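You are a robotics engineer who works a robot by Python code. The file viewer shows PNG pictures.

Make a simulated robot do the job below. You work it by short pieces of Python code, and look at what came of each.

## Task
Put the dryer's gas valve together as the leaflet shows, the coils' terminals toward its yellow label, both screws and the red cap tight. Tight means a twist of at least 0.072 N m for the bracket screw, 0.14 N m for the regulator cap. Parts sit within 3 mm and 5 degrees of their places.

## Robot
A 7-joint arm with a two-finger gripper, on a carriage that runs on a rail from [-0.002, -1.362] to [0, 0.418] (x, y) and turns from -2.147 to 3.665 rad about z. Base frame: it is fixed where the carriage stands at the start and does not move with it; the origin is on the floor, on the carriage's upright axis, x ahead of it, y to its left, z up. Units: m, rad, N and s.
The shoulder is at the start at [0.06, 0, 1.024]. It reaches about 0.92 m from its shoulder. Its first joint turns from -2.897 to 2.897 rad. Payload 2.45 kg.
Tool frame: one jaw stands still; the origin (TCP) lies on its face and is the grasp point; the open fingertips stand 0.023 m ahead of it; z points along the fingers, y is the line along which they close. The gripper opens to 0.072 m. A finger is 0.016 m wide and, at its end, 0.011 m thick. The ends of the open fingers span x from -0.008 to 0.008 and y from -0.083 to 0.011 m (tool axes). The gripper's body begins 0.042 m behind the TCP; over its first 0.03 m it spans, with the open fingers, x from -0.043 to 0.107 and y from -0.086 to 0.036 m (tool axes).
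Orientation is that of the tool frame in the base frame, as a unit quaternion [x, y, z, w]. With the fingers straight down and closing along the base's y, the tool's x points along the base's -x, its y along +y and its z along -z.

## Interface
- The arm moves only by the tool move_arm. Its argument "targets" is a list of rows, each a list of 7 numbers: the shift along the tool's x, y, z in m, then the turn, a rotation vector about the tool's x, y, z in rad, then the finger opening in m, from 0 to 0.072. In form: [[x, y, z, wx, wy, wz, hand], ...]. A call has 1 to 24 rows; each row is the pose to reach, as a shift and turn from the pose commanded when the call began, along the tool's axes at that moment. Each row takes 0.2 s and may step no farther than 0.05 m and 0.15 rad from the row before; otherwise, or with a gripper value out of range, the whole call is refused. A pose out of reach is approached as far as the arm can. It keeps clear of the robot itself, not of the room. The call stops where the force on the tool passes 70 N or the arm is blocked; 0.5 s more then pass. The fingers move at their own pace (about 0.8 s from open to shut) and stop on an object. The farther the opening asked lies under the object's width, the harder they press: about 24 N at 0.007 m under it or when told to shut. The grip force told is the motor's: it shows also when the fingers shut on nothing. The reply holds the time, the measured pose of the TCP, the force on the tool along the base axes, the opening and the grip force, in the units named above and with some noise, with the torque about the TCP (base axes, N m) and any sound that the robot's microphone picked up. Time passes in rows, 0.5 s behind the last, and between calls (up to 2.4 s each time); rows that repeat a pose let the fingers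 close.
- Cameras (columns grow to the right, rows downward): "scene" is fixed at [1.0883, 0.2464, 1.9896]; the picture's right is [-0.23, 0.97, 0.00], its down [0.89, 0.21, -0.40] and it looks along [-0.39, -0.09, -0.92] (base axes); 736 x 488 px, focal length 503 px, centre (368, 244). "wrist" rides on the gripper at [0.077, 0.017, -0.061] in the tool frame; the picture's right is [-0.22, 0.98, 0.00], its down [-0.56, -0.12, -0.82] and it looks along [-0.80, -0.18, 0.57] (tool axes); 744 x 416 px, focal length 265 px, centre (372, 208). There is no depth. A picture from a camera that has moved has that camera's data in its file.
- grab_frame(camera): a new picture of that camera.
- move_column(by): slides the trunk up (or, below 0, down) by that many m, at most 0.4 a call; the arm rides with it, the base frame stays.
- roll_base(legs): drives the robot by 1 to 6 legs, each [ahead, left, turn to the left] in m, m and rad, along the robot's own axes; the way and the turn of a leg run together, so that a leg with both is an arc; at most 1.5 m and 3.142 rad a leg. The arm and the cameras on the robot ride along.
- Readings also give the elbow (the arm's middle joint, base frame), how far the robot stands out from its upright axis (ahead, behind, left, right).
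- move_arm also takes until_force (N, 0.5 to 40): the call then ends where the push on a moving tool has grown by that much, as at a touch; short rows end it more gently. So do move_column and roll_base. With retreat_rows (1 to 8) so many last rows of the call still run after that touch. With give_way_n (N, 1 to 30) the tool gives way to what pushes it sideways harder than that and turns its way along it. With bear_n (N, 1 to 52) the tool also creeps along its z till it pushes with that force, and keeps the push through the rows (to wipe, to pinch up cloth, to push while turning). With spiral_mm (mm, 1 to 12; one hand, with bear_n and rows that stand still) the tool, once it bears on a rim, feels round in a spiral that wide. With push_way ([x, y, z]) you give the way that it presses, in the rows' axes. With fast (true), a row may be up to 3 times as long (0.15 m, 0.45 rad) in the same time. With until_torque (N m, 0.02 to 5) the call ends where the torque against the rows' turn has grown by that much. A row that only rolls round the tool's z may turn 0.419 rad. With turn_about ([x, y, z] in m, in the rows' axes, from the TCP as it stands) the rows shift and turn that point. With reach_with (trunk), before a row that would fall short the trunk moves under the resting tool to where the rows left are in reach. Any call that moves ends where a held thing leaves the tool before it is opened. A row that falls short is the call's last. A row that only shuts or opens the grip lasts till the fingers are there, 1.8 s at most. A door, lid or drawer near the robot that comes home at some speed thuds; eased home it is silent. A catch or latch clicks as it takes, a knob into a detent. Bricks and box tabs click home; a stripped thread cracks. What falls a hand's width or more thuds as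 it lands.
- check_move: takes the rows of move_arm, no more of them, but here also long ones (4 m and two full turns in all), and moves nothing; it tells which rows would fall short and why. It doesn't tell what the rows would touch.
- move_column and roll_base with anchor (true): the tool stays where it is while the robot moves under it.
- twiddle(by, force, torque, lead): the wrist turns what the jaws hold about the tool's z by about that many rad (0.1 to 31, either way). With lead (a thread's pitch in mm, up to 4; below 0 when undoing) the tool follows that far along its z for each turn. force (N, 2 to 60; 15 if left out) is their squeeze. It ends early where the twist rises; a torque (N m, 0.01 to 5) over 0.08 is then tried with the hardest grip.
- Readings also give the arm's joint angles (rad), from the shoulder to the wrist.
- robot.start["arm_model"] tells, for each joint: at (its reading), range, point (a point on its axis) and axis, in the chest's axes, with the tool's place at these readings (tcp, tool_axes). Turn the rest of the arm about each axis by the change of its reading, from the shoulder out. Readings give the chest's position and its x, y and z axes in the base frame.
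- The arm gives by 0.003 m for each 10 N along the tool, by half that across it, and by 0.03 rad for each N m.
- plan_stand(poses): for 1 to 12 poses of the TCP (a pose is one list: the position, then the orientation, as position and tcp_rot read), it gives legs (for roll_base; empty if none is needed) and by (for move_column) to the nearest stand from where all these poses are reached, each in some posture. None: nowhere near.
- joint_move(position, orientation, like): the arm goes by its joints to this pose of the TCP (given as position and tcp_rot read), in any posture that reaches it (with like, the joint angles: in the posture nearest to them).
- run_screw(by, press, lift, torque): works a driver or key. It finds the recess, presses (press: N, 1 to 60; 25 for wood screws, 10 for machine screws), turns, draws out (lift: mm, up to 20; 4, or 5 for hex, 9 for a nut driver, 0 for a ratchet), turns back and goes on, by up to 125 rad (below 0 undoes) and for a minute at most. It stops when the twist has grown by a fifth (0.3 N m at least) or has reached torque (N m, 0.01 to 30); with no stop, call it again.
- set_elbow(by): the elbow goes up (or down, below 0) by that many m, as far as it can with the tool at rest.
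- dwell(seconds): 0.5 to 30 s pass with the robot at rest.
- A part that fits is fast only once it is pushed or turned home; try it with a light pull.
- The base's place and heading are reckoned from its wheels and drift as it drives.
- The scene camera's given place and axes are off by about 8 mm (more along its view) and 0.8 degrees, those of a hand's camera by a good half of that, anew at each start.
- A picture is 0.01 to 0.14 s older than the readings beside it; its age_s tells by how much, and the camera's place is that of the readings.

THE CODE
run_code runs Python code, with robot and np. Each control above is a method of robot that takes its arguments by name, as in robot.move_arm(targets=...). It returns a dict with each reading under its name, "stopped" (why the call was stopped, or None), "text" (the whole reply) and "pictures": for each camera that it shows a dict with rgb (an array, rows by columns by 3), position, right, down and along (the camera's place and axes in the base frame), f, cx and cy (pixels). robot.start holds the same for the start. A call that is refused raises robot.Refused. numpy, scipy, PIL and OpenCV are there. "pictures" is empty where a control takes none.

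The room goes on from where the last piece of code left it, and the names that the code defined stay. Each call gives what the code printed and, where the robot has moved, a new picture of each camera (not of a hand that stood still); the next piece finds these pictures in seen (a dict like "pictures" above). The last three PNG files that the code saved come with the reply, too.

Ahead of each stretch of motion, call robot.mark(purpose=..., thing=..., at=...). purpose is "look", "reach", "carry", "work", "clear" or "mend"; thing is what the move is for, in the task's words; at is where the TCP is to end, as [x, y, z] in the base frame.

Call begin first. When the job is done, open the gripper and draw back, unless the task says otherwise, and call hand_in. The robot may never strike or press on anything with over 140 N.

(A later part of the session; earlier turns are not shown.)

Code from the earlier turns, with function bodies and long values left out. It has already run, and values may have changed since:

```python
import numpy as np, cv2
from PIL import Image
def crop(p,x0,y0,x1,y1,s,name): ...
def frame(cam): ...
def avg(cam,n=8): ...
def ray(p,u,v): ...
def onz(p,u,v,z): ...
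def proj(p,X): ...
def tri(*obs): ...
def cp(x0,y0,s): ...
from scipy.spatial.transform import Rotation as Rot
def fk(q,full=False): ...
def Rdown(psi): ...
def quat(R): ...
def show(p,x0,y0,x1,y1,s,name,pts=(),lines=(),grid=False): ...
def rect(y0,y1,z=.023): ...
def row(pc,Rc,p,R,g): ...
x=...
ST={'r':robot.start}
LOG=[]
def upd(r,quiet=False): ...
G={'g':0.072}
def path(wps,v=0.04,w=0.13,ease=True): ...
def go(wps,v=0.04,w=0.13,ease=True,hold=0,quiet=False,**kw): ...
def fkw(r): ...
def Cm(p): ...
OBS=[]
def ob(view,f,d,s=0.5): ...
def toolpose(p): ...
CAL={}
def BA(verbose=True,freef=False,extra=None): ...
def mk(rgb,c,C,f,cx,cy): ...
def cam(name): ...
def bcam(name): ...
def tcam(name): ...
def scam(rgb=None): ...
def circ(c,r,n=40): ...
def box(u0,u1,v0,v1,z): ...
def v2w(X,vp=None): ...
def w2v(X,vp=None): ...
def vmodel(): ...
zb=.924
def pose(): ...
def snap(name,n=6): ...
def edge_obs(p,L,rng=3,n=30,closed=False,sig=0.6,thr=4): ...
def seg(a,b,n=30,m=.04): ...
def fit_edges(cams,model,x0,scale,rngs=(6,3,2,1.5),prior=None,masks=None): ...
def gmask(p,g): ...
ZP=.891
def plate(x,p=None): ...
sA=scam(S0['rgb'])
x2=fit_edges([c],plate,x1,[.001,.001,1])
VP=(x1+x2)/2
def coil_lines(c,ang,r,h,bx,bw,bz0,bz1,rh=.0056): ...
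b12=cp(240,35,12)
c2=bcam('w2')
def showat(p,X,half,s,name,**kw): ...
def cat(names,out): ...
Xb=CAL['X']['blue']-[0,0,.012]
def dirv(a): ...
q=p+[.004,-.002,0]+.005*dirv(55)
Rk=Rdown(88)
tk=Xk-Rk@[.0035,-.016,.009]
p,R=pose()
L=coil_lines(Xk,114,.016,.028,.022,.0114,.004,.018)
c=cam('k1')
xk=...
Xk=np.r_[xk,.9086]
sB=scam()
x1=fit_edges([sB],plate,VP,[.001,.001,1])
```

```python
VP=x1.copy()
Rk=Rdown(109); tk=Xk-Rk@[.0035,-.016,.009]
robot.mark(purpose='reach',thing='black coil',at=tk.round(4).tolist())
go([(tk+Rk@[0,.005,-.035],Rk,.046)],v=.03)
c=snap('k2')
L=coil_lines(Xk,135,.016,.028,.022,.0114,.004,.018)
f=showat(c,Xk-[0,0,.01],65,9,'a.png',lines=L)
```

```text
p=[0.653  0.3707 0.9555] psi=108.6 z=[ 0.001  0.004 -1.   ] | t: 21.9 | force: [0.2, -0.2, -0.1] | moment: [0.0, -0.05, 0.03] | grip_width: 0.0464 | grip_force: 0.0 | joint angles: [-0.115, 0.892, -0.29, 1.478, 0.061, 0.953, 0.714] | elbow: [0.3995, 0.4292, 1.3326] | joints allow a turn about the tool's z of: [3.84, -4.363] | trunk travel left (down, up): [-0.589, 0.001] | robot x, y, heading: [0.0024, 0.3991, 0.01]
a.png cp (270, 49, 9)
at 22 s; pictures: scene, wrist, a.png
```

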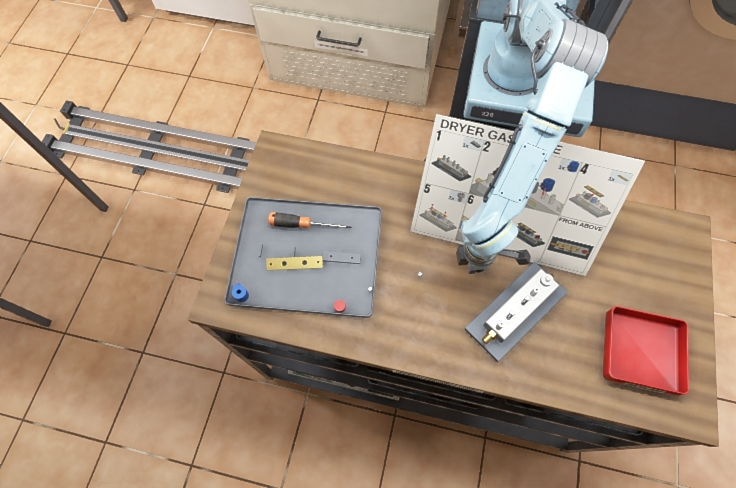

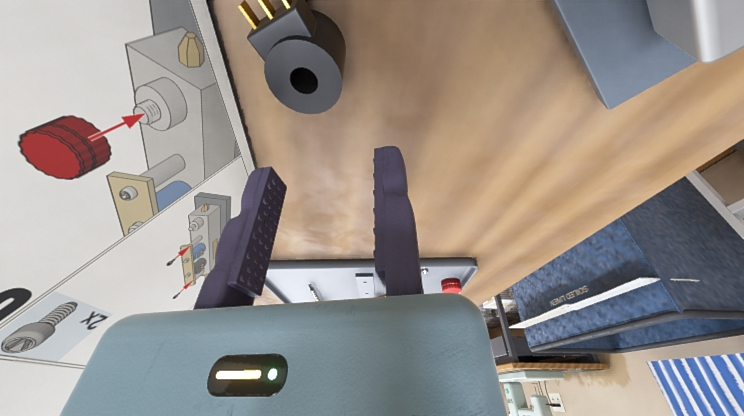

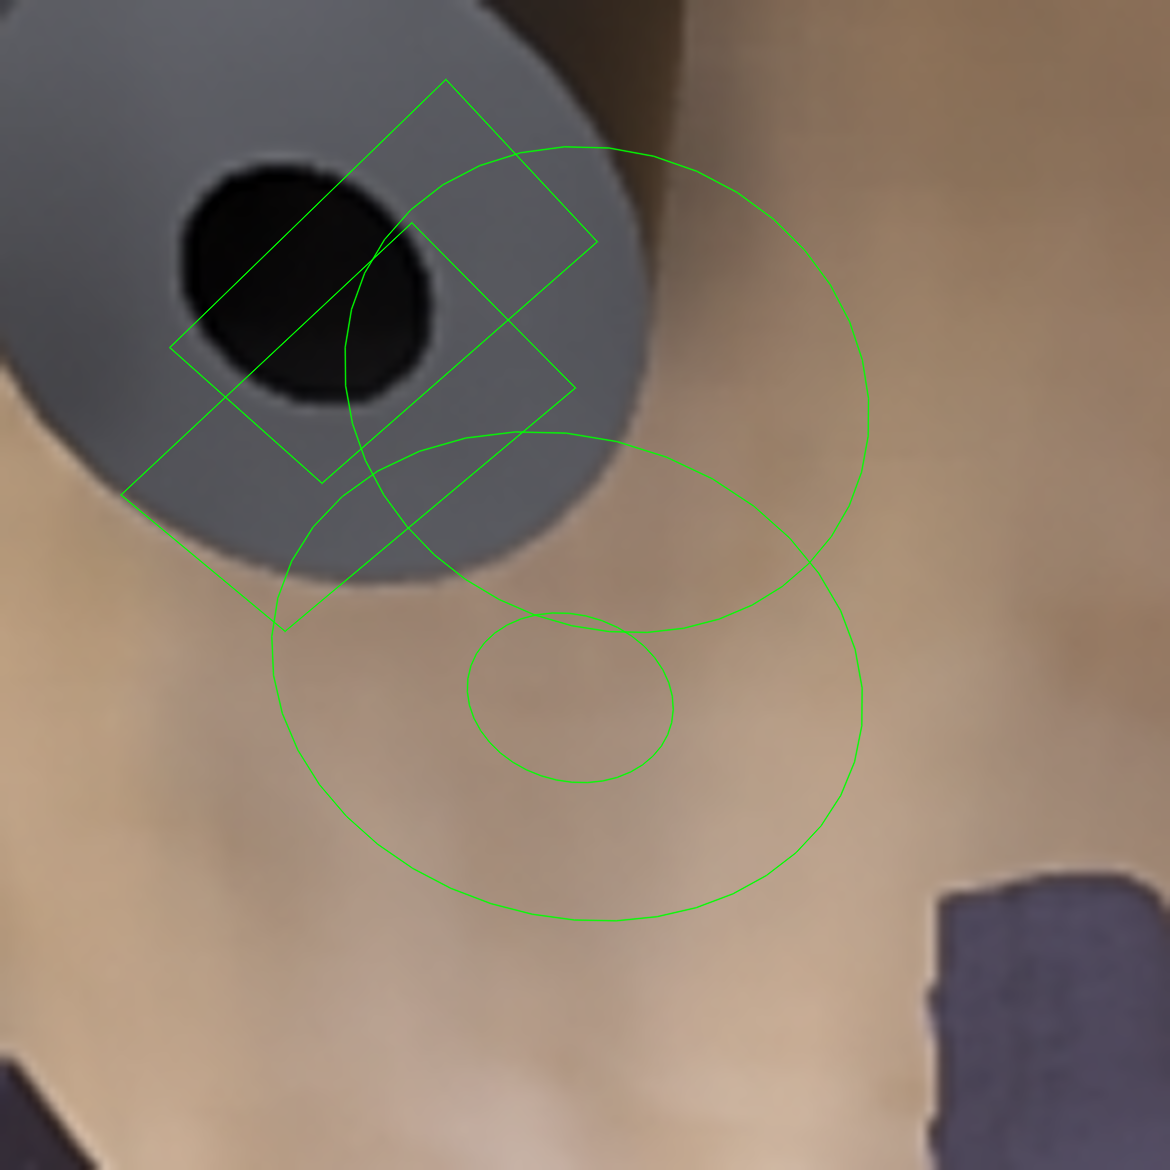

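```python
c=cam('k2')
def coil_top(x,p=None,z=.9086): return [circ([x[0],x[1],z],.016,80),circ([x[0],x[1],z],.0059,40)]
xk=fit_edges([c],coil_top,onz(c,303.5,80,.9086)[:2],[.001,.001],rngs=(5,3,2))
fs=[ST['r']['pictures']['wrist'],seen['wrist']]+[frame('wrist') for _ in range(4)]
for f_ in fs:
    im=f_['rgb'][60:100,283:325].astype(float).mean(2); m=np.clip(60-im,0,40); yy,xx=np.mgrid[60:100,283:325]
    print(f_.get('age_s'),(m*xx).sum()/m.sum(),(m*yy).sum()/m.sum())
x=fit_edges([c],lambda x,p:[circ([x[0],x[1],.9086],x[2],80),circ([x[0],x[1],.9086],x[3],40)],[*xk,.016,.0059],[.001]*4,rngs=(3,2))
Xk=np.r_[x[:2],.9086]
L=coil_lines(Xk,122,.016,.028,.022,.0114,.004,.018)
show(c,230,0,360,125,9,'a.png',lines=L)
```

```text
fit [0.62022, 0.39105] n 121 inl 119 med 0.19 sd [3e-05, 3e-05]
Traceback (most recent call last):
  File "code22", line 5, in <module>
    fs=[ST['r']['pictures']['wrist'],seen['wrist']]+[frame('wrist') for _ in range(4)]
        ~~~~~~~~~~~~~~~~~~~^^^^^^^^^
KeyError: 'wrist'
at 22 s; pictures: none, as the robot has not moved
```

```python
fs=[seen['wrist']]+[frame('wrist') for _ in range(4)]
for f_ in fs:
    im=f_['rgb'][60:100,283:325].astype(float).mean(2); m=np.clip(60-im,0,40); yy,xx=np.mgrid[60:100,283:325]
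    print(f_.get('age_s'),(m*xx).sum()/m.sum(),(m*yy).sum()/m.sum())
x=fit_edges([c],lambda x,p:[circ([x[0],x[1],.9086],x[2],80),circ([x[0],x[1],.9086],x[3],40)],[*xk,.016,.0059],[.001]*4,rngs=(3,2))
Xk=np.r_[x[:2],.9086]
L=coil_lines(Xk,127,.016,.028,.022,.0114,.004,.018)
show(c,230,0,360,125,9,'a.png',lines=L)
```

```text
0.026 303.42468556747224 80.26782780151166
0.026 303.52701012507447 80.13890708755213
0.026 303.52059503437505 80.14066768741182
0.026 303.52339330080514 80.13847397252071
0.026 303.5323304496737 80.14293306563523
fit [0.62021, 0.39106, 0.01597, 0.00577] n 121 inl 119 med 0.1 sd [3e-05, 3e-05, 2e-05, 3e-05]
at 22 s; pictures: a.png
```

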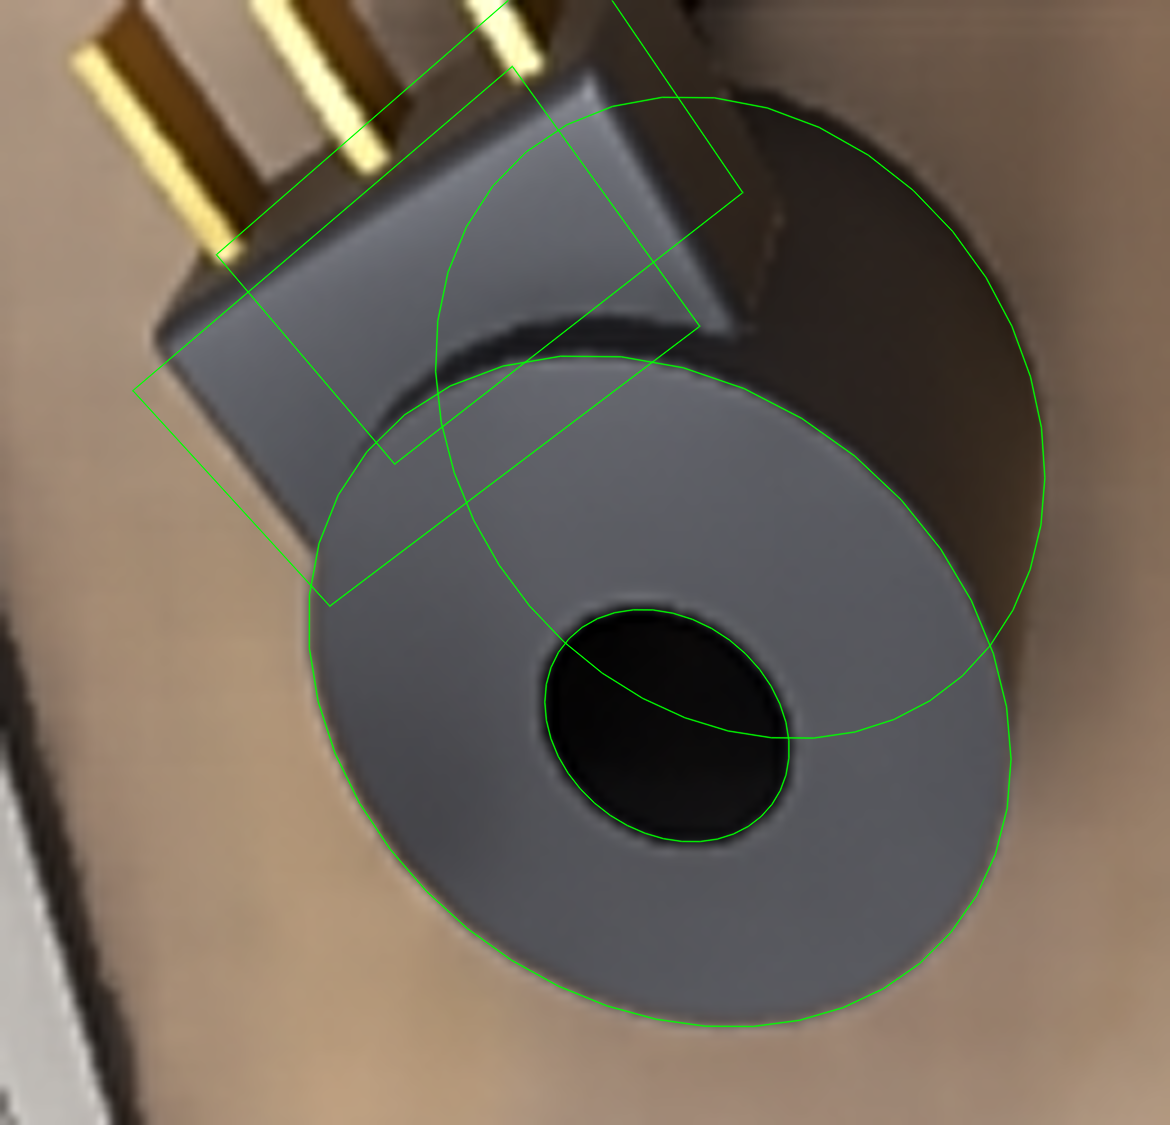

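```python
f=cp(230,0,9); A=onz(c,*f(158,338),.9046);B=onz(c,*f(592,65),.9046); d=B-A; ang=np.degrees(np.arctan2(d[1],d[0]))+90; m=(A+B)/2-Xk
print(ang,np.linalg.norm(d),np.degrees(np.arctan2(m[1],m[0])),np.linalg.norm(m[:2]))
print('leaflet foot',onz(c,217,20,.881),onz(c,250,140,.881))
Rk=Rdown(ang-26); tk=Xk-Rk@[.0035,-.016,.009]
robot.mark(purpose='reach',thing='black coil',at=tk.round(4).tolist())
go([(tk+Rk@[0,.004,-.022],Rk,.042)],v=.025)
c=gmask(snap('k3'),.042)
x=fit_edges([c],lambda x,p:[circ([x[0],x[1],.9086],x[2],80),circ([x[0],x[1],.9086],x[3],40)],[*Xk[:2],.016,.0058],[.001]*4,rngs=(4,2))
L=coil_lines(Xk,ang,.016,.028,.022,.0114,.004,.018)
f=showat(c,Xk-[0,0,.01],70,8,'a.png',lines=L)
```

```text
121.04827238706093 0.02296868425023447 119.86503246312411 0.021755291950681308
leaflet foot [0.57913325 0.39928608 0.881     ] [0.5756094  0.33094534 0.881     ]
p=[0.6403 0.39   0.9376] psi=95.4 z=[ 0.002 -0.004 -1.   ] | t: 23.1 | force: [0.3, -0.5, -0.9] | moment: [0.0, -0.03, -0.01] | grip_width: 0.0433 | grip_force: 0.1 | joint angles: [-0.19, 0.904, -0.349, 1.545, 0.162, 0.887, 0.934] | elbow: [0.3992, 0.4501, 1.33] | joints allow a turn about the tool's z of: [3.491, -4.712] | trunk travel left (down, up): [-0.589, 0.001] | robot x, y, heading: [0.0024, 0.3991, 0.01]
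fit [0.61978, 0.39091, 0.01595, 0.00569] n 119 inl 117 med 0.09 sd [3e-05, 3e-05, 3e-05, 4e-05]
a.png cp (265, 68, 8)
at 23 s; pictures: scene, wrist, a.png
```

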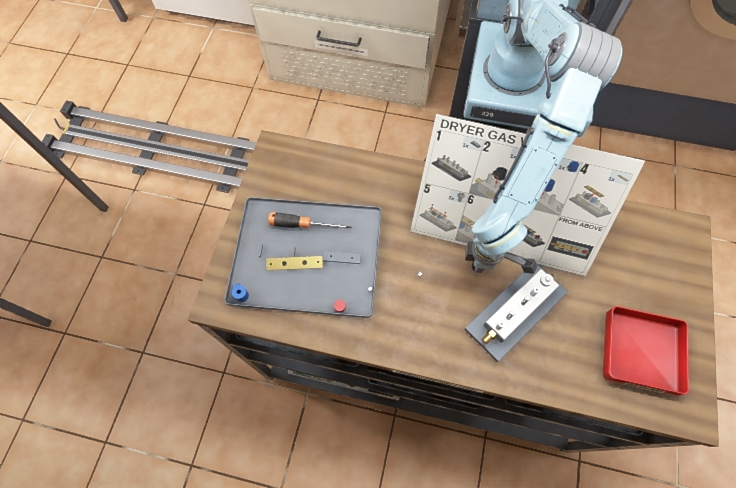

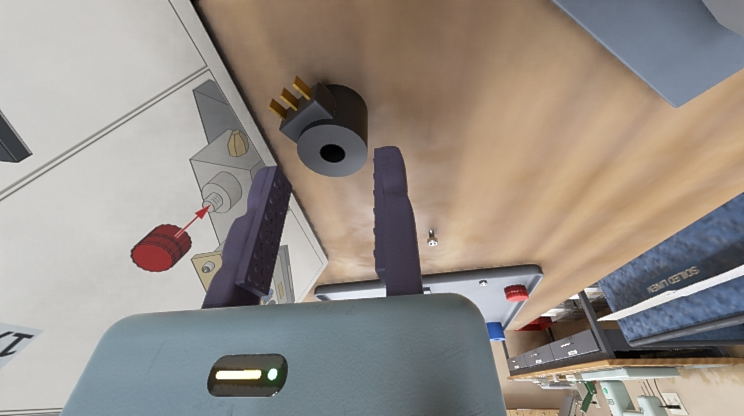

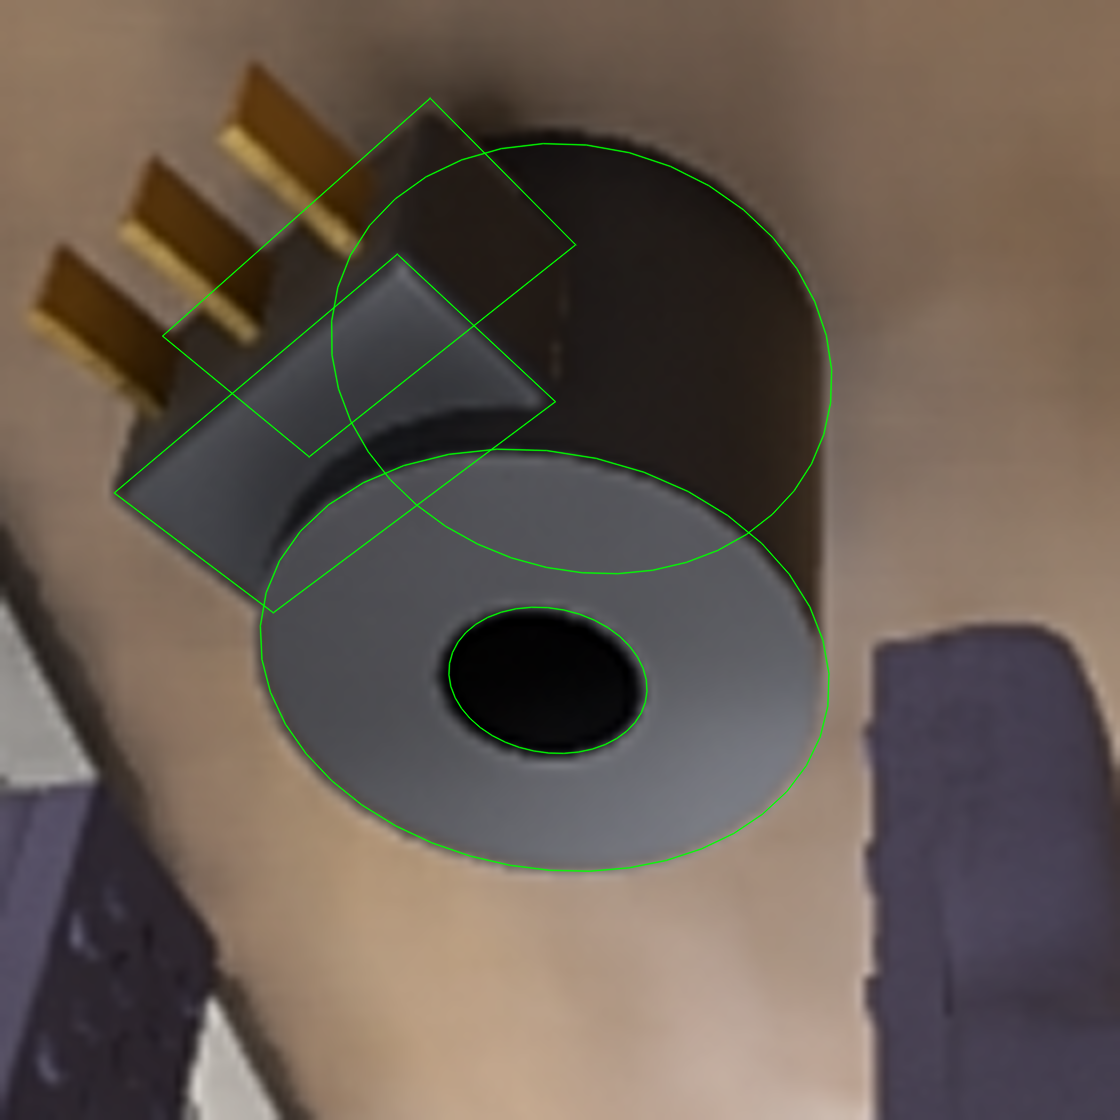

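```python
Xk=np.r_[x[:2],.9086]; Rk=Rdown(95.0); tk=Xk-Rk@[.0035,-.016,.009]
def grip(g):
    G['g']=g; return upd(robot.move_arm(targets=[[0,0,0,0,0,0,g]]))
def go_grip(wps,g,v=.012,**kw):
    rows=path(wps,v,.13,True); rows.append(rows[-1][:6]+[g]); rows=[[float(a) for a in r] for r in rows]
    r=robot.move_arm(targets=rows,**kw); G['g']=g; return upd(r)
go_grip([(tk+Rk@[0,.0035,-.004],Rk,.042),(tk+Rk@[0,.0005,0],Rk,.039)],.020)
c=snap('k4')
t=gmask(tcam('k4'),.032)
def held_coil(x,p=None):
    R=Rot.from_euler('xyz',[x[3],x[4],x[5]],degrees=True); a=np.radians(np.linspace(-25,75,30))
    L=[circ([0,0,0],.016,80),circ([0,0,0],.00575,40),np.stack([.016*np.cos(a+.45),.016*np.sin(a+.45),0*a+x[6]],1),seg([.0218,-BW,.004],[.0218,BW,.004],20),seg([.012,BW,.004],[.0218,BW,.004],12)]
    return [R.apply(l)+x[:3] for l in L]
BW=.0114
hk=fit_edges([t],held_coil,[.0035,-.016,.009,0,0,-26,.030],[.001]*3+[1]*3+[.001],rngs=(5,3,2),prior=[.01,.01,.01,2,2,5,.002])
showat(t,hk[:3]+[0,0,.01],70,8,'a.png',lines=held_coil(hk))
```

```text
p=[0.6373 0.3904 0.9174] psi=94.8 z=[-0.007 -0.005 -1.   ] | t: 24.8 | force: [-0.1, 0.4, -0.6] | moment: [-0.02, -0.02, 0.03] | grip_width: 0.0312 | grip_force: 23.8 | joint angles: [-0.187, 0.937, -0.342, 1.548, 0.183, 0.855, 0.944] | elbow: [0.4076, 0.4524, 1.3164] | joints allow a turn about the tool's z of: [3.491, -4.887] | trunk travel left (down, up): [-0.589, 0.001] | robot x, y, heading: [0.0024, 0.3991, 0.01]
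fit [0.00224, -0.01637, 0.00967, 0.18686, 0.36204, -25.06747, 0.03007] n 140 inl 137 med 0.09 sd [0.00029, 0.00014, 0.00028, 0.22015, 0.33318, 0.24065, 0.00034]
a.png cp (269, 99, 8)
at 25 s; pictures: scene, wrist, a.png
```

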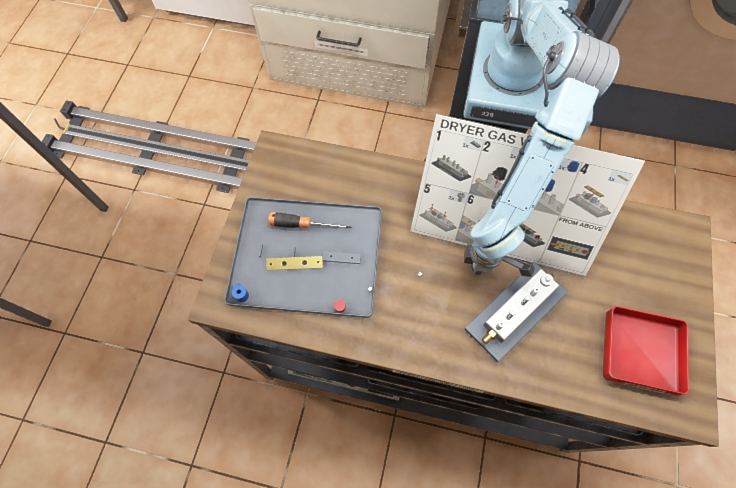

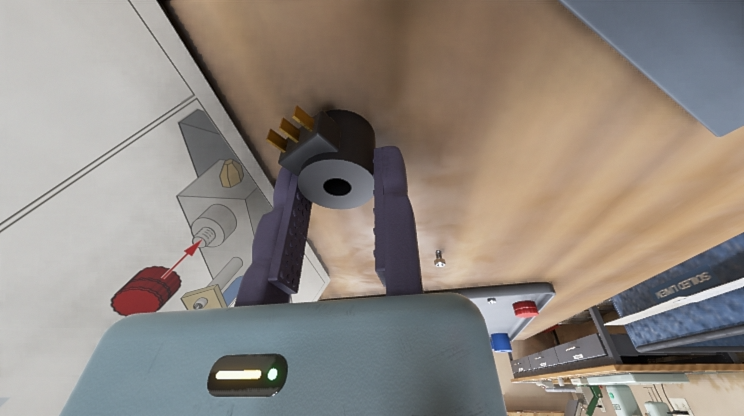

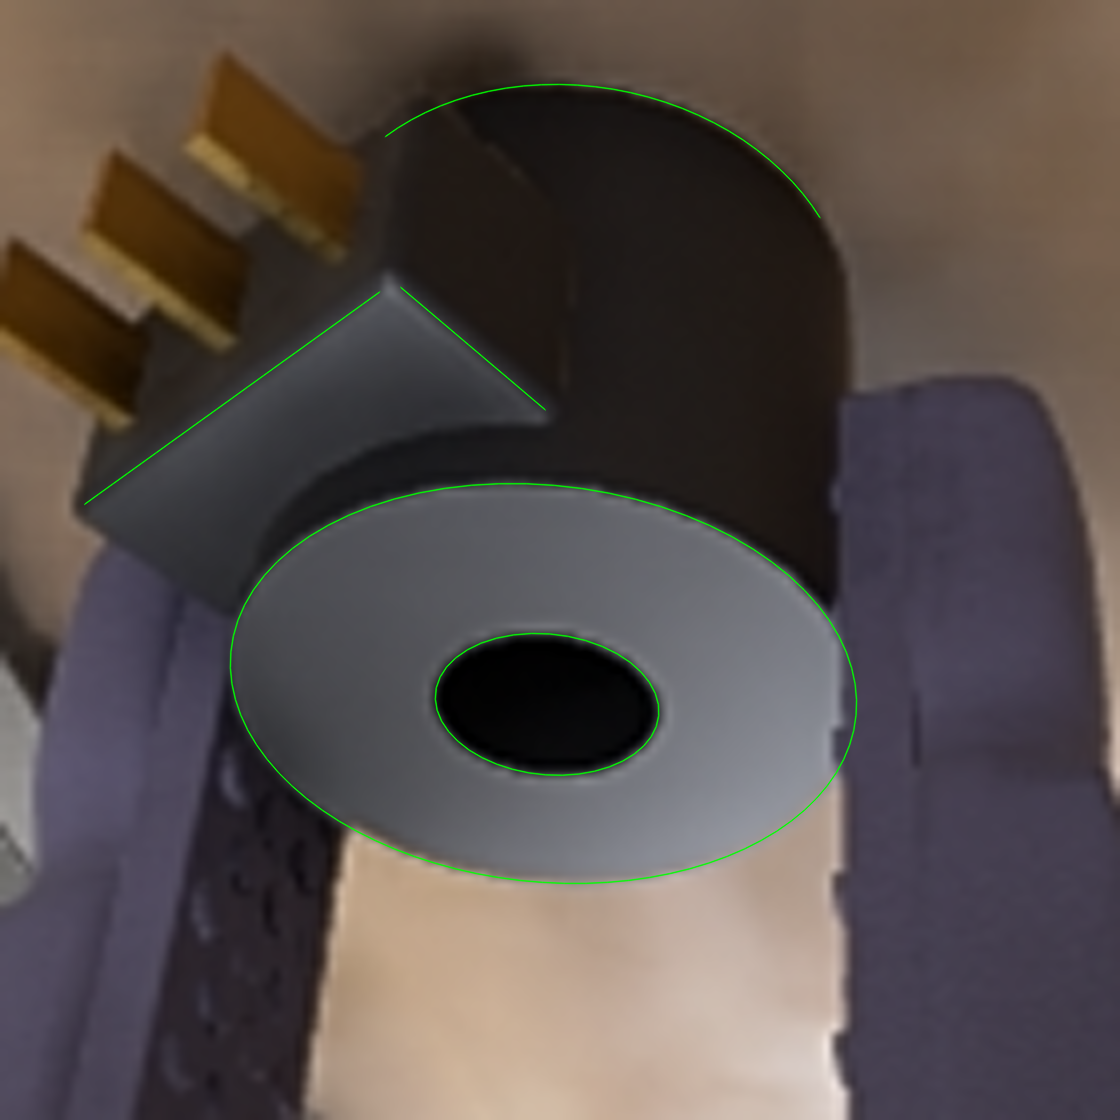

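```python
US=dict(h1=-.0733,s1=-.0415,s2=.0062,h2=.0382,stud=.0823)
def place_pose(u,ztop,h,vp=None):
    vp=VP if vp is None else vp
    R=Rdown(vp[2]-90+h[5]); return v2w([u,0,ztop],vp)-R@h[:3],R
tp,Rp=place_pose(US['s1'],.954,hk)
robot.mark(purpose='carry',thing='black coil',at=tp.round(4).tolist())
p,R=pose()
go([(p+[.004,0,.04],R,.02,.025),([.69,.41,1.02],Rdown(62),.02),(tp+[0,0,.053],Rp,.02)],v=.03)
c=gmask(snap('k5'),.032)
def vmodel():
    L=[box(-.1167,.1167,-.0493,.0493,ZP)]
    for u in (US['h1'],US['h2']): L+=[circ([u,0,.9545],.006),circ([u,0,zb],.006),circ([u,0,.9545],.002)]
    for u in (US['s1'],US['s2']): L+=[circ([u,0,.962],.0045),circ([u,0,zb],.005)]
    L+=[circ([US['stud'],0,.9444],.005),circ([US['stud'],0,zb],.013),circ([US['stud'],0,.9365],.013)]
    return L
show(c,150,0,520,260,4,'a.png',lines=[v2w(l) for l in vmodel()])
```

```text
p=[0.7518 0.4512 1.0166] psi=30.1 z=[ 0.003  0.003 -1.   ] | t: 27.7 | force: [-0.3, 0.6, 0.1] | moment: [-0.04, -0.04, -0.01] | grip_width: 0.0312 | grip_force: 23.9 | joint angles: [-0.3, 1.14, -0.688, 0.845, 0.175, 1.573, 1.951] | elbow: [0.4306, 0.4916, 1.2495] | joints allow a turn about the tool's z of: [1.92, -5.411] | trunk travel left (down, up): [-0.589, 0.001] | robot x, y, heading: [0.0024, 0.3991, 0.01]
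at 28 s; pictures: scene, wrist, a.png
```

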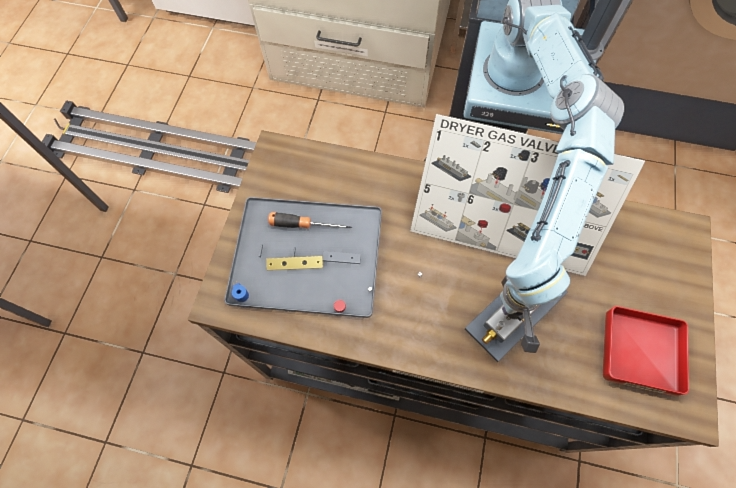

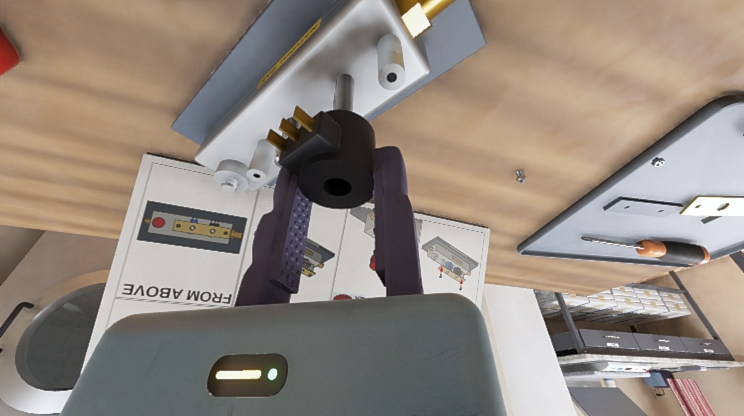

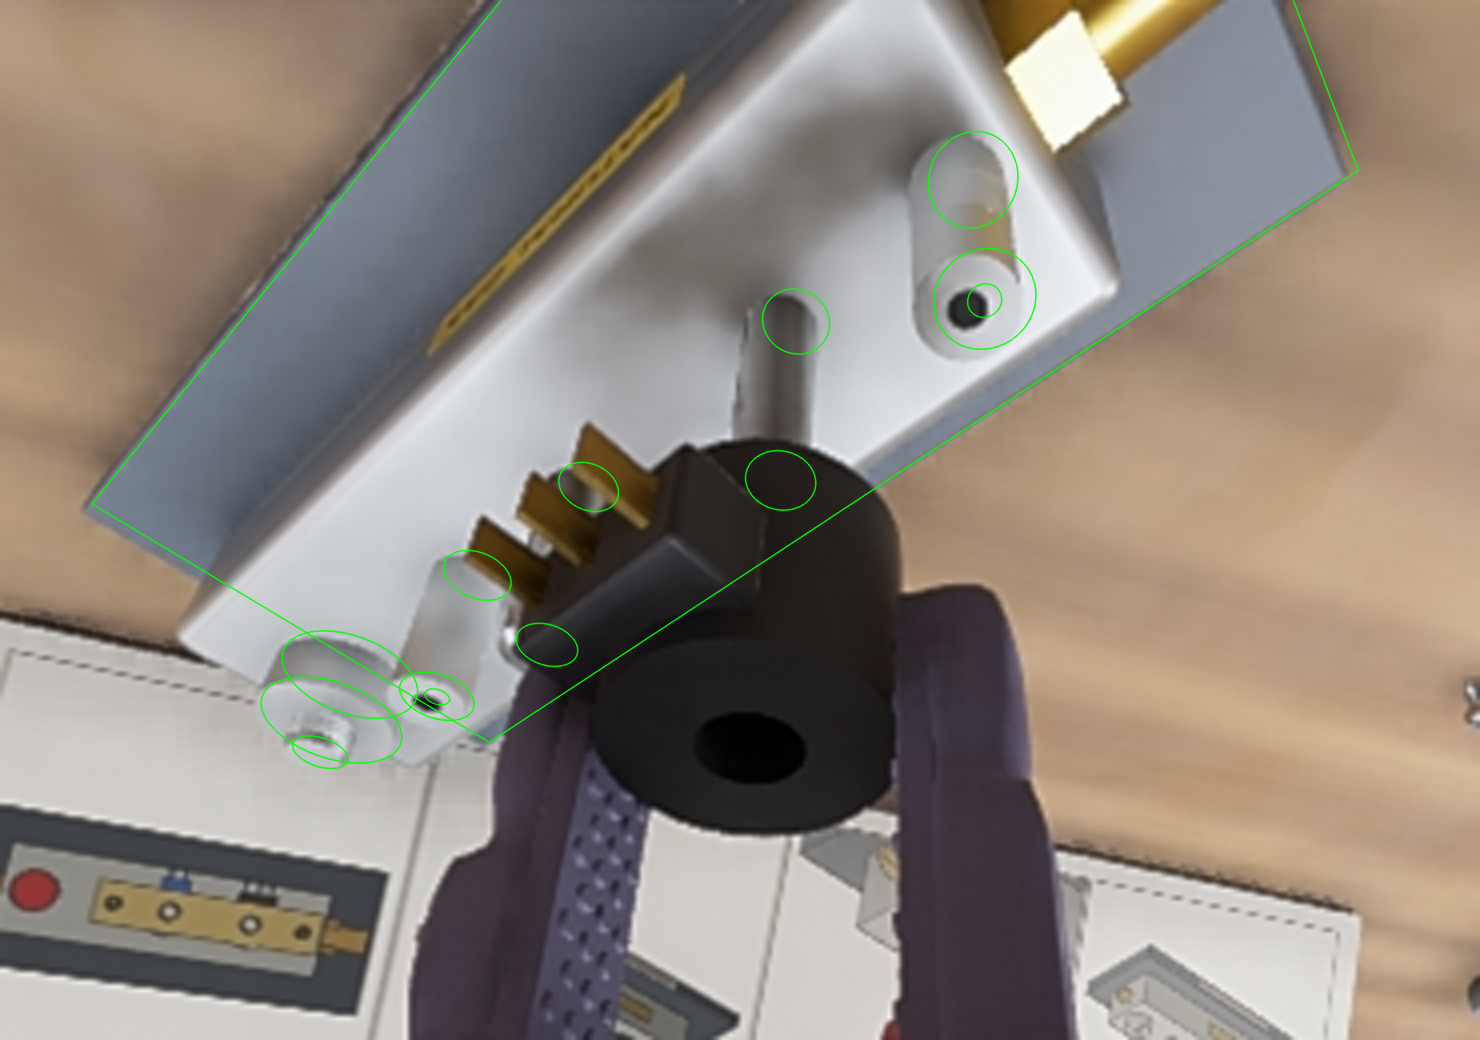

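```python
def tiles(items,out,half=12,s=12,cols=5):
    "items: (label,cam,X) -> mosaic centred on the predictions; returns list of (x0,y0)"
    T=[];O=[]
    for lab,p,X in items:
        u,v=proj(p,X); x0,y0=int(round(u))-half,int(round(v))-half
        big=np.pad(p['rgb'],((60,60),(60,60),(0,0)))
        im=cv2.resize(big[y0+60:y0+60+2*half+1,x0+60:x0+60+2*half+1],None,fx=s,fy=s,interpolation=cv2.INTER_CUBIC).copy()
        cv2.circle(im,(int((u-x0+.5)*s),int((v-y0+.5)*s)),2,(0,255,0),-1); cv2.putText(im,lab,(3,14),0,.5,(255,255,0),1)
        T.append(im);O.append((x0,y0))
    w=T[0].shape[0]
    while len(T)%cols: T.append(np.zeros_like(T[0]))
    Image.fromarray(np.vstack([np.hstack(T[i:i+cols]) for i in range(0,len(T),cols)])).save(out)
    def f(X,Y):
        i=int(Y//w)*cols+int(X//w); return (items[i][0],*cp(*O[i],s)(X%w,Y%w))
    return f
PT={'n_h1':v2w([US['h1'],0,.9545]),'n_h2':v2w([US['h2'],0,.9545]),'n_stud':v2w([US['stud'],0,.9444]),'n_p1':v2w([-.1167,.0493,ZP]),'n_p2':v2w([-.1167,-.0493,ZP]),'n_p3':v2w([.1167,-.0493,ZP]),'n_p4':v2w([.1167,.0493,ZP])}
PT.update(CAL['X'])
want=[('k5',n) for n in ('n_h1','n_h2','n_stud','n_p1','n_p3','scr1','scr2','gh1','gh2','br_s2','br_b2')]+[('w8',n) for n in ('n_h2','n_stud','n_p2','n_p4')]+[('k2','n_p1'),('k3','n_p1'),('k4','n_p1'),('k3','scr2'),('k4','scr2'),('k1','scr1'),('k1','scr2'),('k1','blue'),('w4','h2'),('w4','stud')]
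fA=tiles([(f'{v} {n}',cam(v),PT[n]) for v,n in want[:15]],'a.png')
fB=tiles([(f'{v} {n}',cam(v),PT[n]) for v,n in want[15:]]+[(f'S {n}',sB,PT[n]) for n in ('n_h1','n_h2','n_p1','n_p2','n_p3')],'b.png')
```

```text
at 28 s; pictures: a.png, b.png
```

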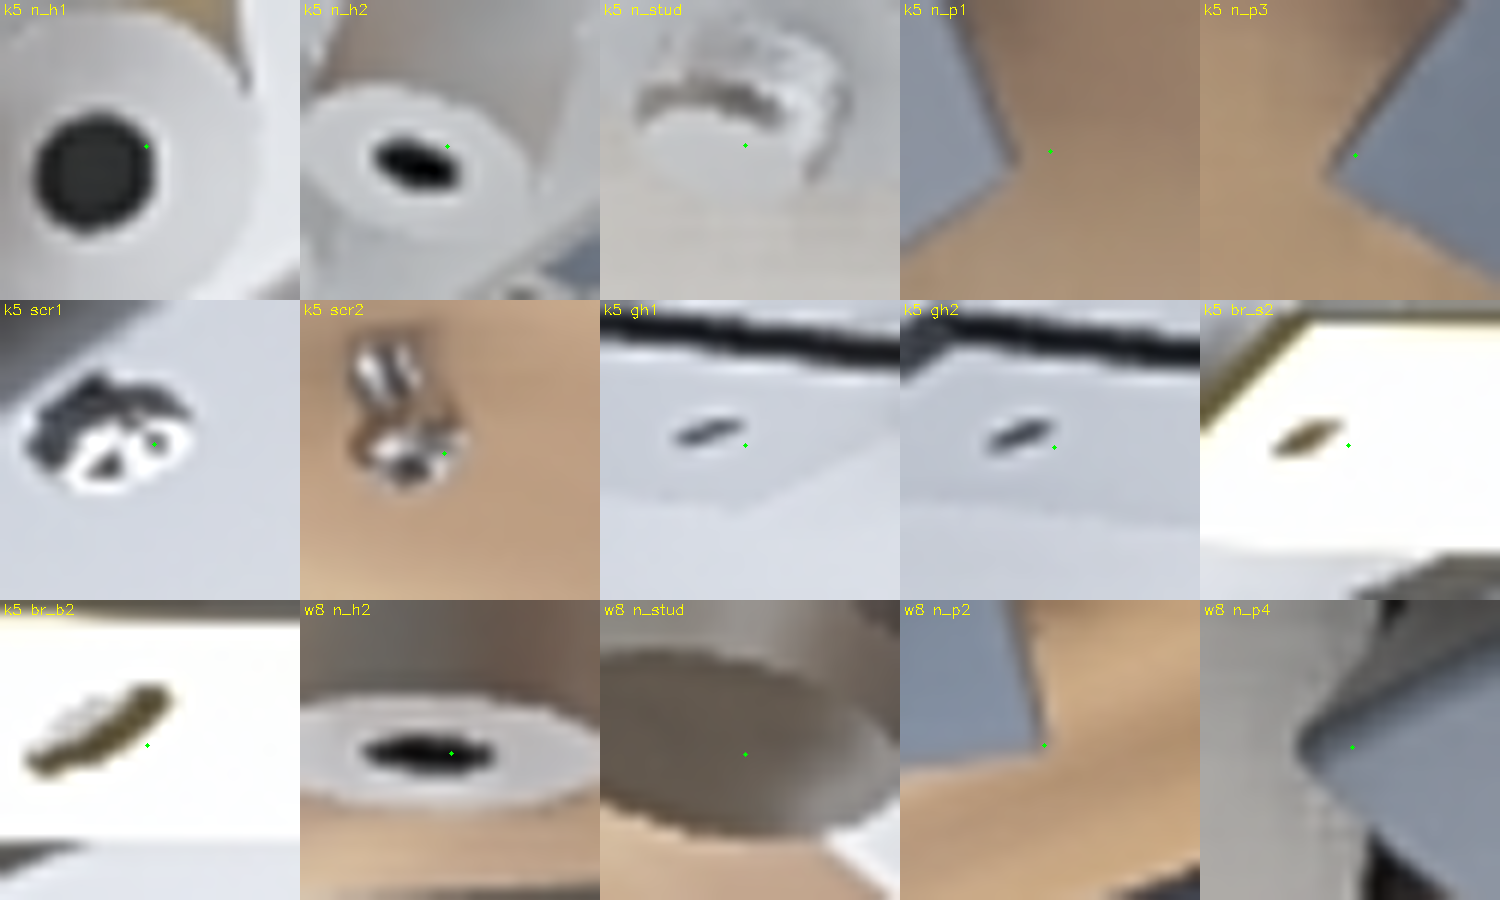

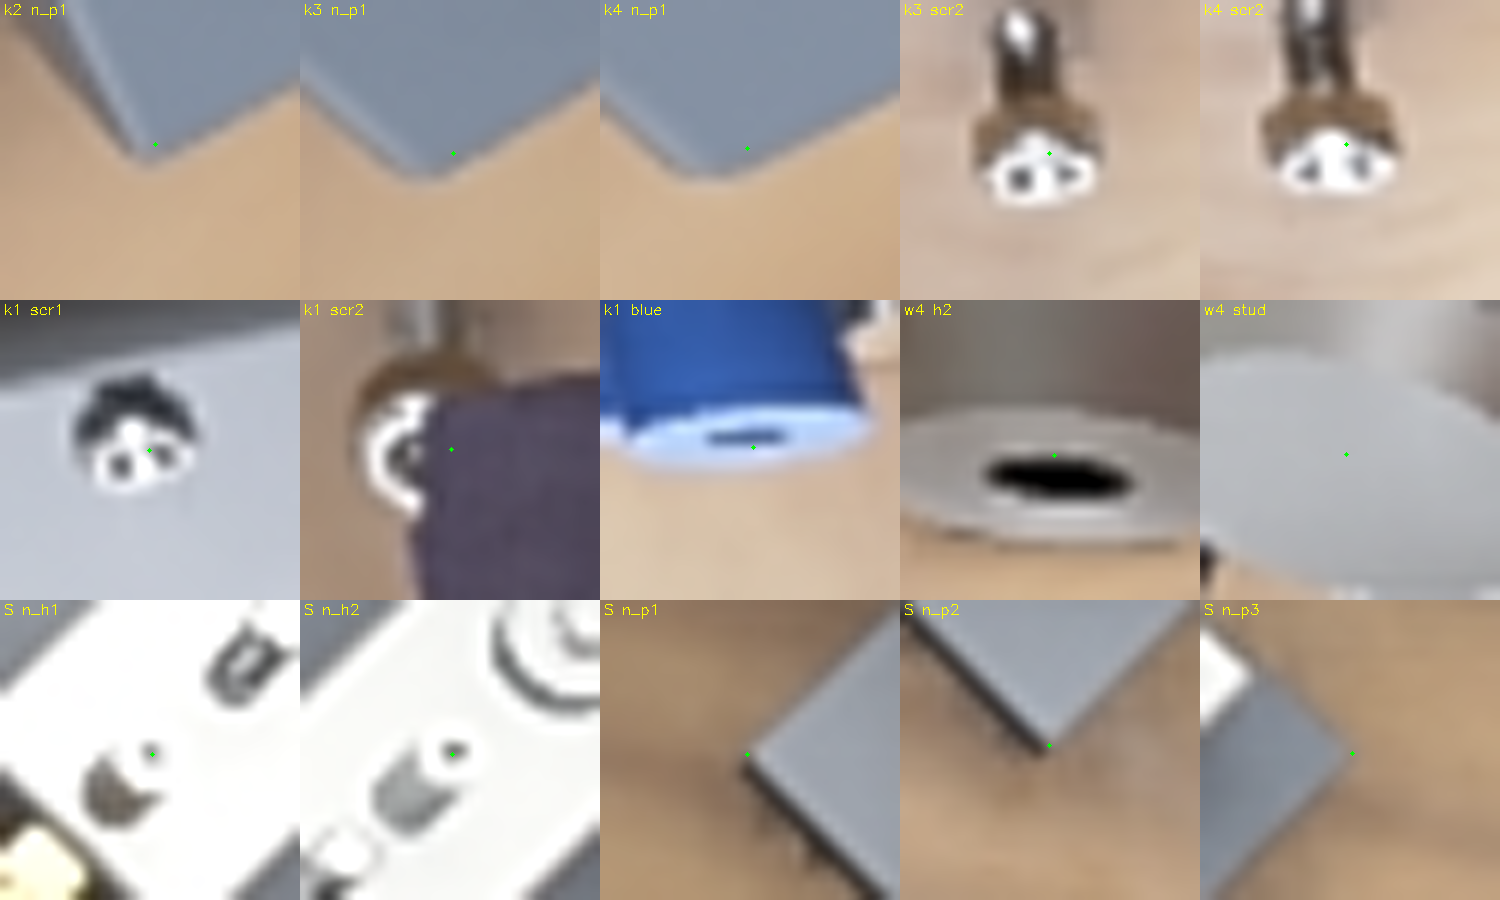

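```python
def add(f,pts,s=.5):
    for xy in pts:
        lab,u,v=f(*xy[:2]); vw,n=lab.split(); OBS.append((vw,n,u,v,xy[2] if len(xy)>2 else s)); CAL['X'].setdefault(n,PT[n])
add(fA,[(95,173,.3),(417,164,.3),(718,157,1),(1019,170,.7),(1324,178,.7),(128,456,.7),(415,464,.7),(708,433),(1020,436),(1306,438),(98,730),(429,755,.4),(1052,753,.8),(1298,752,1.5)])
add(fB,[(145,170,1),(425,190,1),(712,192,1),(1044,178),(1337,170),(142,461,.7),(747,437),(1060,479,.4)])
add(fB,[(151,752),(455,751),(746,753),(1048,747),(1354,750)],.35)
def extra(X):
    e=[]
    for a,b in (('h1','n_h1'),('h2','n_h2'),('h1','h2'),('p1','p2'),('p1','p3'),('p1','p4'),('p1','n_p1'),('p1','n_p2'),('p1','n_p3'),('p1','n_p4'),('stud','n_stud'),('gh1','gh2'),('s1','s2')):
        e.append((X[a][2]-X[b][2])/.0001)
    e.append((np.linalg.norm(X['h1']-X['h2'])-np.linalg.norm(X['n_h1']-X['n_h2']))/.0001)
    return np.array(e)
BA(extra=extra)
```

```text
cost 18.0 n 208 scene [ 4.3  1.2  2.7 -9.1 -4.7 -3.3] mount [ 5.4 -0.2  0.2 -1.3  2.1  1.9  0. ] sd [0.5 0.5 1.1 1.  1.8 1.6 0.1] stands [[-0.0, 0.6, -0.7], [-0.0, -0.0, 0.0]]
S rms 0.15 []
k1 rms 0.06 []
k2 rms 0.24 []
k3 rms 0.25 []
k4 rms 0.17 []
k5 rms 0.14 []
w0 rms 0.19 []
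w1 rms 0.23 []
w2 rms 0.27 []
w3 rms 0.2 []
w4 rms 0.07 []
w8 rms 0.13 []
fing [[-0.1, -0.5], [1.4, 1.4], [-2.3, -0.2]]
black [0.6641 0.3075 0.9102] [0.5 0.6 1.3]
blue [ 0.8173 -0.1269  0.9137] [1.  1.  1.5]
br_b1 [ 0.7217 -0.0535  0.8924] [1.  0.9 1.5]
br_b2 [ 0.7087 -0.0071  0.8923] [0.8 0.8 1.3]
br_s1 [ 0.7305 -0.0839  0.8923] [1.  1.  1.5]
br_s2 [0.7002 0.0236 0.8922] [0.8 0.8 1.3]
cap [0.7928 0.1005 0.8971] [0.9 0.8 1.5]
gh1 [0.6778 0.049  0.8898] [0.7 0.8 1.3]
gh2 [0.6708 0.0984 0.8898] [0.7 0.7 1.3]
h1 [0.8123 0.4467 0.9558] [0.6 0.6 1.1]
h2 [0.7227 0.514  0.9558] [0.4 0.5 1.1]
hang [ 0.6165 -0.109   0.9155] [0.9 1.  1.4]
lbl [0.5696 0.2194 0.8863] [1.3 1.2 2.8]
ltl [0.4165 0.2262 1.1436] [0.8 0.8 1.9]
n_h1 [0.7698 0.4493 0.9558] [0.5 0.4 1.1]
n_h2 [0.6777 0.513  0.9558] [0.5 0.4 1.1]
n_p1 [0.7776 0.3834 0.8929] [0.5 0.5 1.1]
n_p2 [0.8346 0.465  0.8929] [0.8 0.8 1.1]
n_p3 [0.6413 0.5985 0.8929] [0.8 0.7 1.1]
n_p4 [0.5851 0.5171 0.8929] [0.7 1.1 1.1]
n_stud [0.6415 0.5383 0.9455] [2.4 1.1 1.7]
p1 [0.8174 0.3816 0.8929] [0.7 0.6 1.1]
p2 [0.8766 0.4606 0.8929] [0.8 0.6 1.1]
p3 [0.6895 0.6005 0.8929] [0.8 0.8 1.1]
p4 [0.631  0.5218 0.8929] [0.5 0.5 1.1]
s1 [0.7858 0.4652 0.963 ] [2.  1.3 1.5]
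s2 [0.7487 0.4943 0.963 ] [1.  1.1 1.5]
scr1 [0.7381 0.1578 0.896 ] [0.6 0.8 1.3]
scr2 [0.6748 0.2622 0.8924] [0.5 0.6 1.2]
stud [0.6877 0.5405 0.9455] [0.7 0.8 1.7]
at 28 s; pictures: none, as the robot has not moved
```

```python
ZP=.8929; ZH=.9558; ZS=.9632; zb=.9258; ZSTUD=.9455
a,b=CAL['X']['n_h1'],CAL['X']['n_h2']; d=b-a; print(np.linalg.norm(d)); 
US=dict(h1=-.0736,s1=-.0416,s2=.0064,h2=.0384,stud=.0824)
ang=np.degrees(np.arctan2(d[1],d[0])); VP=np.r_[(a+.0736*dirv(ang))[:2],ang]; print(VP)
def sides(p,c,r,z0,z1,n=12):
    d=np.array(p['position'][:2])-c[:2]; D=np.linalg.norm(d); a=np.arctan2(d[1],d[0]); b=np.arccos(r/D)
    return [seg([c[0]+r*np.cos(a+s*b),c[1]+r*np.sin(a+s*b),z0],[c[0]+r*np.cos(a+s*b),c[1]+r*np.sin(a+s*b),z1],n) for s in(-1,1)]
def vfitmodel(x,p,use=('h1','h2','s1','s2')):
    L=plate(x[:3])
    for k in use:
        c_=v2w([US[k],0,0],x[:3])
        if k[0]=='h': L+=[circ(c_+[0,0,ZH],.00215,30),circ(c_+[0,0,ZH],.006,30)]
        elif k!='stud': L+=sides(p,c_,.005,zb+.002,ZS-.002)
    return [l+[0,0,x[3]] for l in L]
def addmask(p,Ls,dil=7):
    t=mk(None,CAL['mt'],CAL['mr'],CAL['f'],371.5,207.5); m=np.zeros((416,744),np.uint8)
    cv2.fillConvexPoly(m,cv2.convexHull(proj(t,np.vstack(Ls)).astype(np.int32)),1); p['mask']=p['mask']|(cv2.dilate(m,np.ones((dil,dil),np.uint8))>0); return p
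def coil_hull(h):
    R=Rot.from_euler('xyz',h[3:6],degrees=True); return [R.apply(l)+h[:3] for l in (circ([0,0,0],.016),circ([0,0,.03],.016),box(0,.032,-BW,BW,.004),box(0,.032,-BW,BW,.018))]
t=gmask(tcam('k4'),.032); hk=fit_edges([t],held_coil,hk+[.001,0,0,0,0,0,0],[.001]*3+[1]*3+[.001],rngs=(5,3,2),prior=[.01,.01,.01,.5,.5,5,.0005])
t=gmask(tcam('k5'),.032); hk2=fit_edges([t],held_coil,hk,[.001]*3+[1]*3+[.001],rngs=(3,2),prior=[.01,.01,.01,.5,.5,5,.0005])
c=addmask(gmask(cam('k5'),.032),coil_hull(hk))
xv=fit_edges([c],vfitmodel,np.r_[VP,0],[.001,.001,1,.001],rngs=(4,2,1.5),prior=[.01,.01,2,.0003])
print('stem top in tool',c['tR'].T@(v2w([US['s1'],0,ZS+xv[3]],xv)-c['tp']),'coil bottom',Rot.from_euler('xyz',hk[3:6],degrees=True).apply([0,0,.03])+hk[:3],c['tR'][:,2])
show(c,150,0,520,260,4,'a.png',lines=vfitmodel(xv,c))
```

```text
0.11200382449042916
[  0.70928422   0.491177   145.31214748]
fit [0.00328, -0.01579, 0.00876, 0.14665, 0.23517, -25.13944, 0.03003] n 140 inl 137 med 0.1 sd [0.00025, 0.00012, 0.00024, 0.20515, 0.28742, 0.2323, 0.00029]
fit [0.00447, -0.01534, 0.00771, -0.48887, 1.13083, -26.14645, 0.02868] n 134 inl 118 med 0.11 sd [0.00029, 0.00014, 0.00027, 0.26187, 0.32931, 0.4838, 0.0003]
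fit [0.70972, 0.49147, 145.29852, -3e-05] n 186 inl 135 med 0.36 sd [7e-05, 5e-05, 0.0456, 0.00012]
stem top in tool [ 0.00211861 -0.01749489  0.05354715] coil bottom [ 0.00335498 -0.0159153   0.03876126] [ 0.00236241  0.0018609  -0.99999548]
at 28 s; pictures: a.png
```

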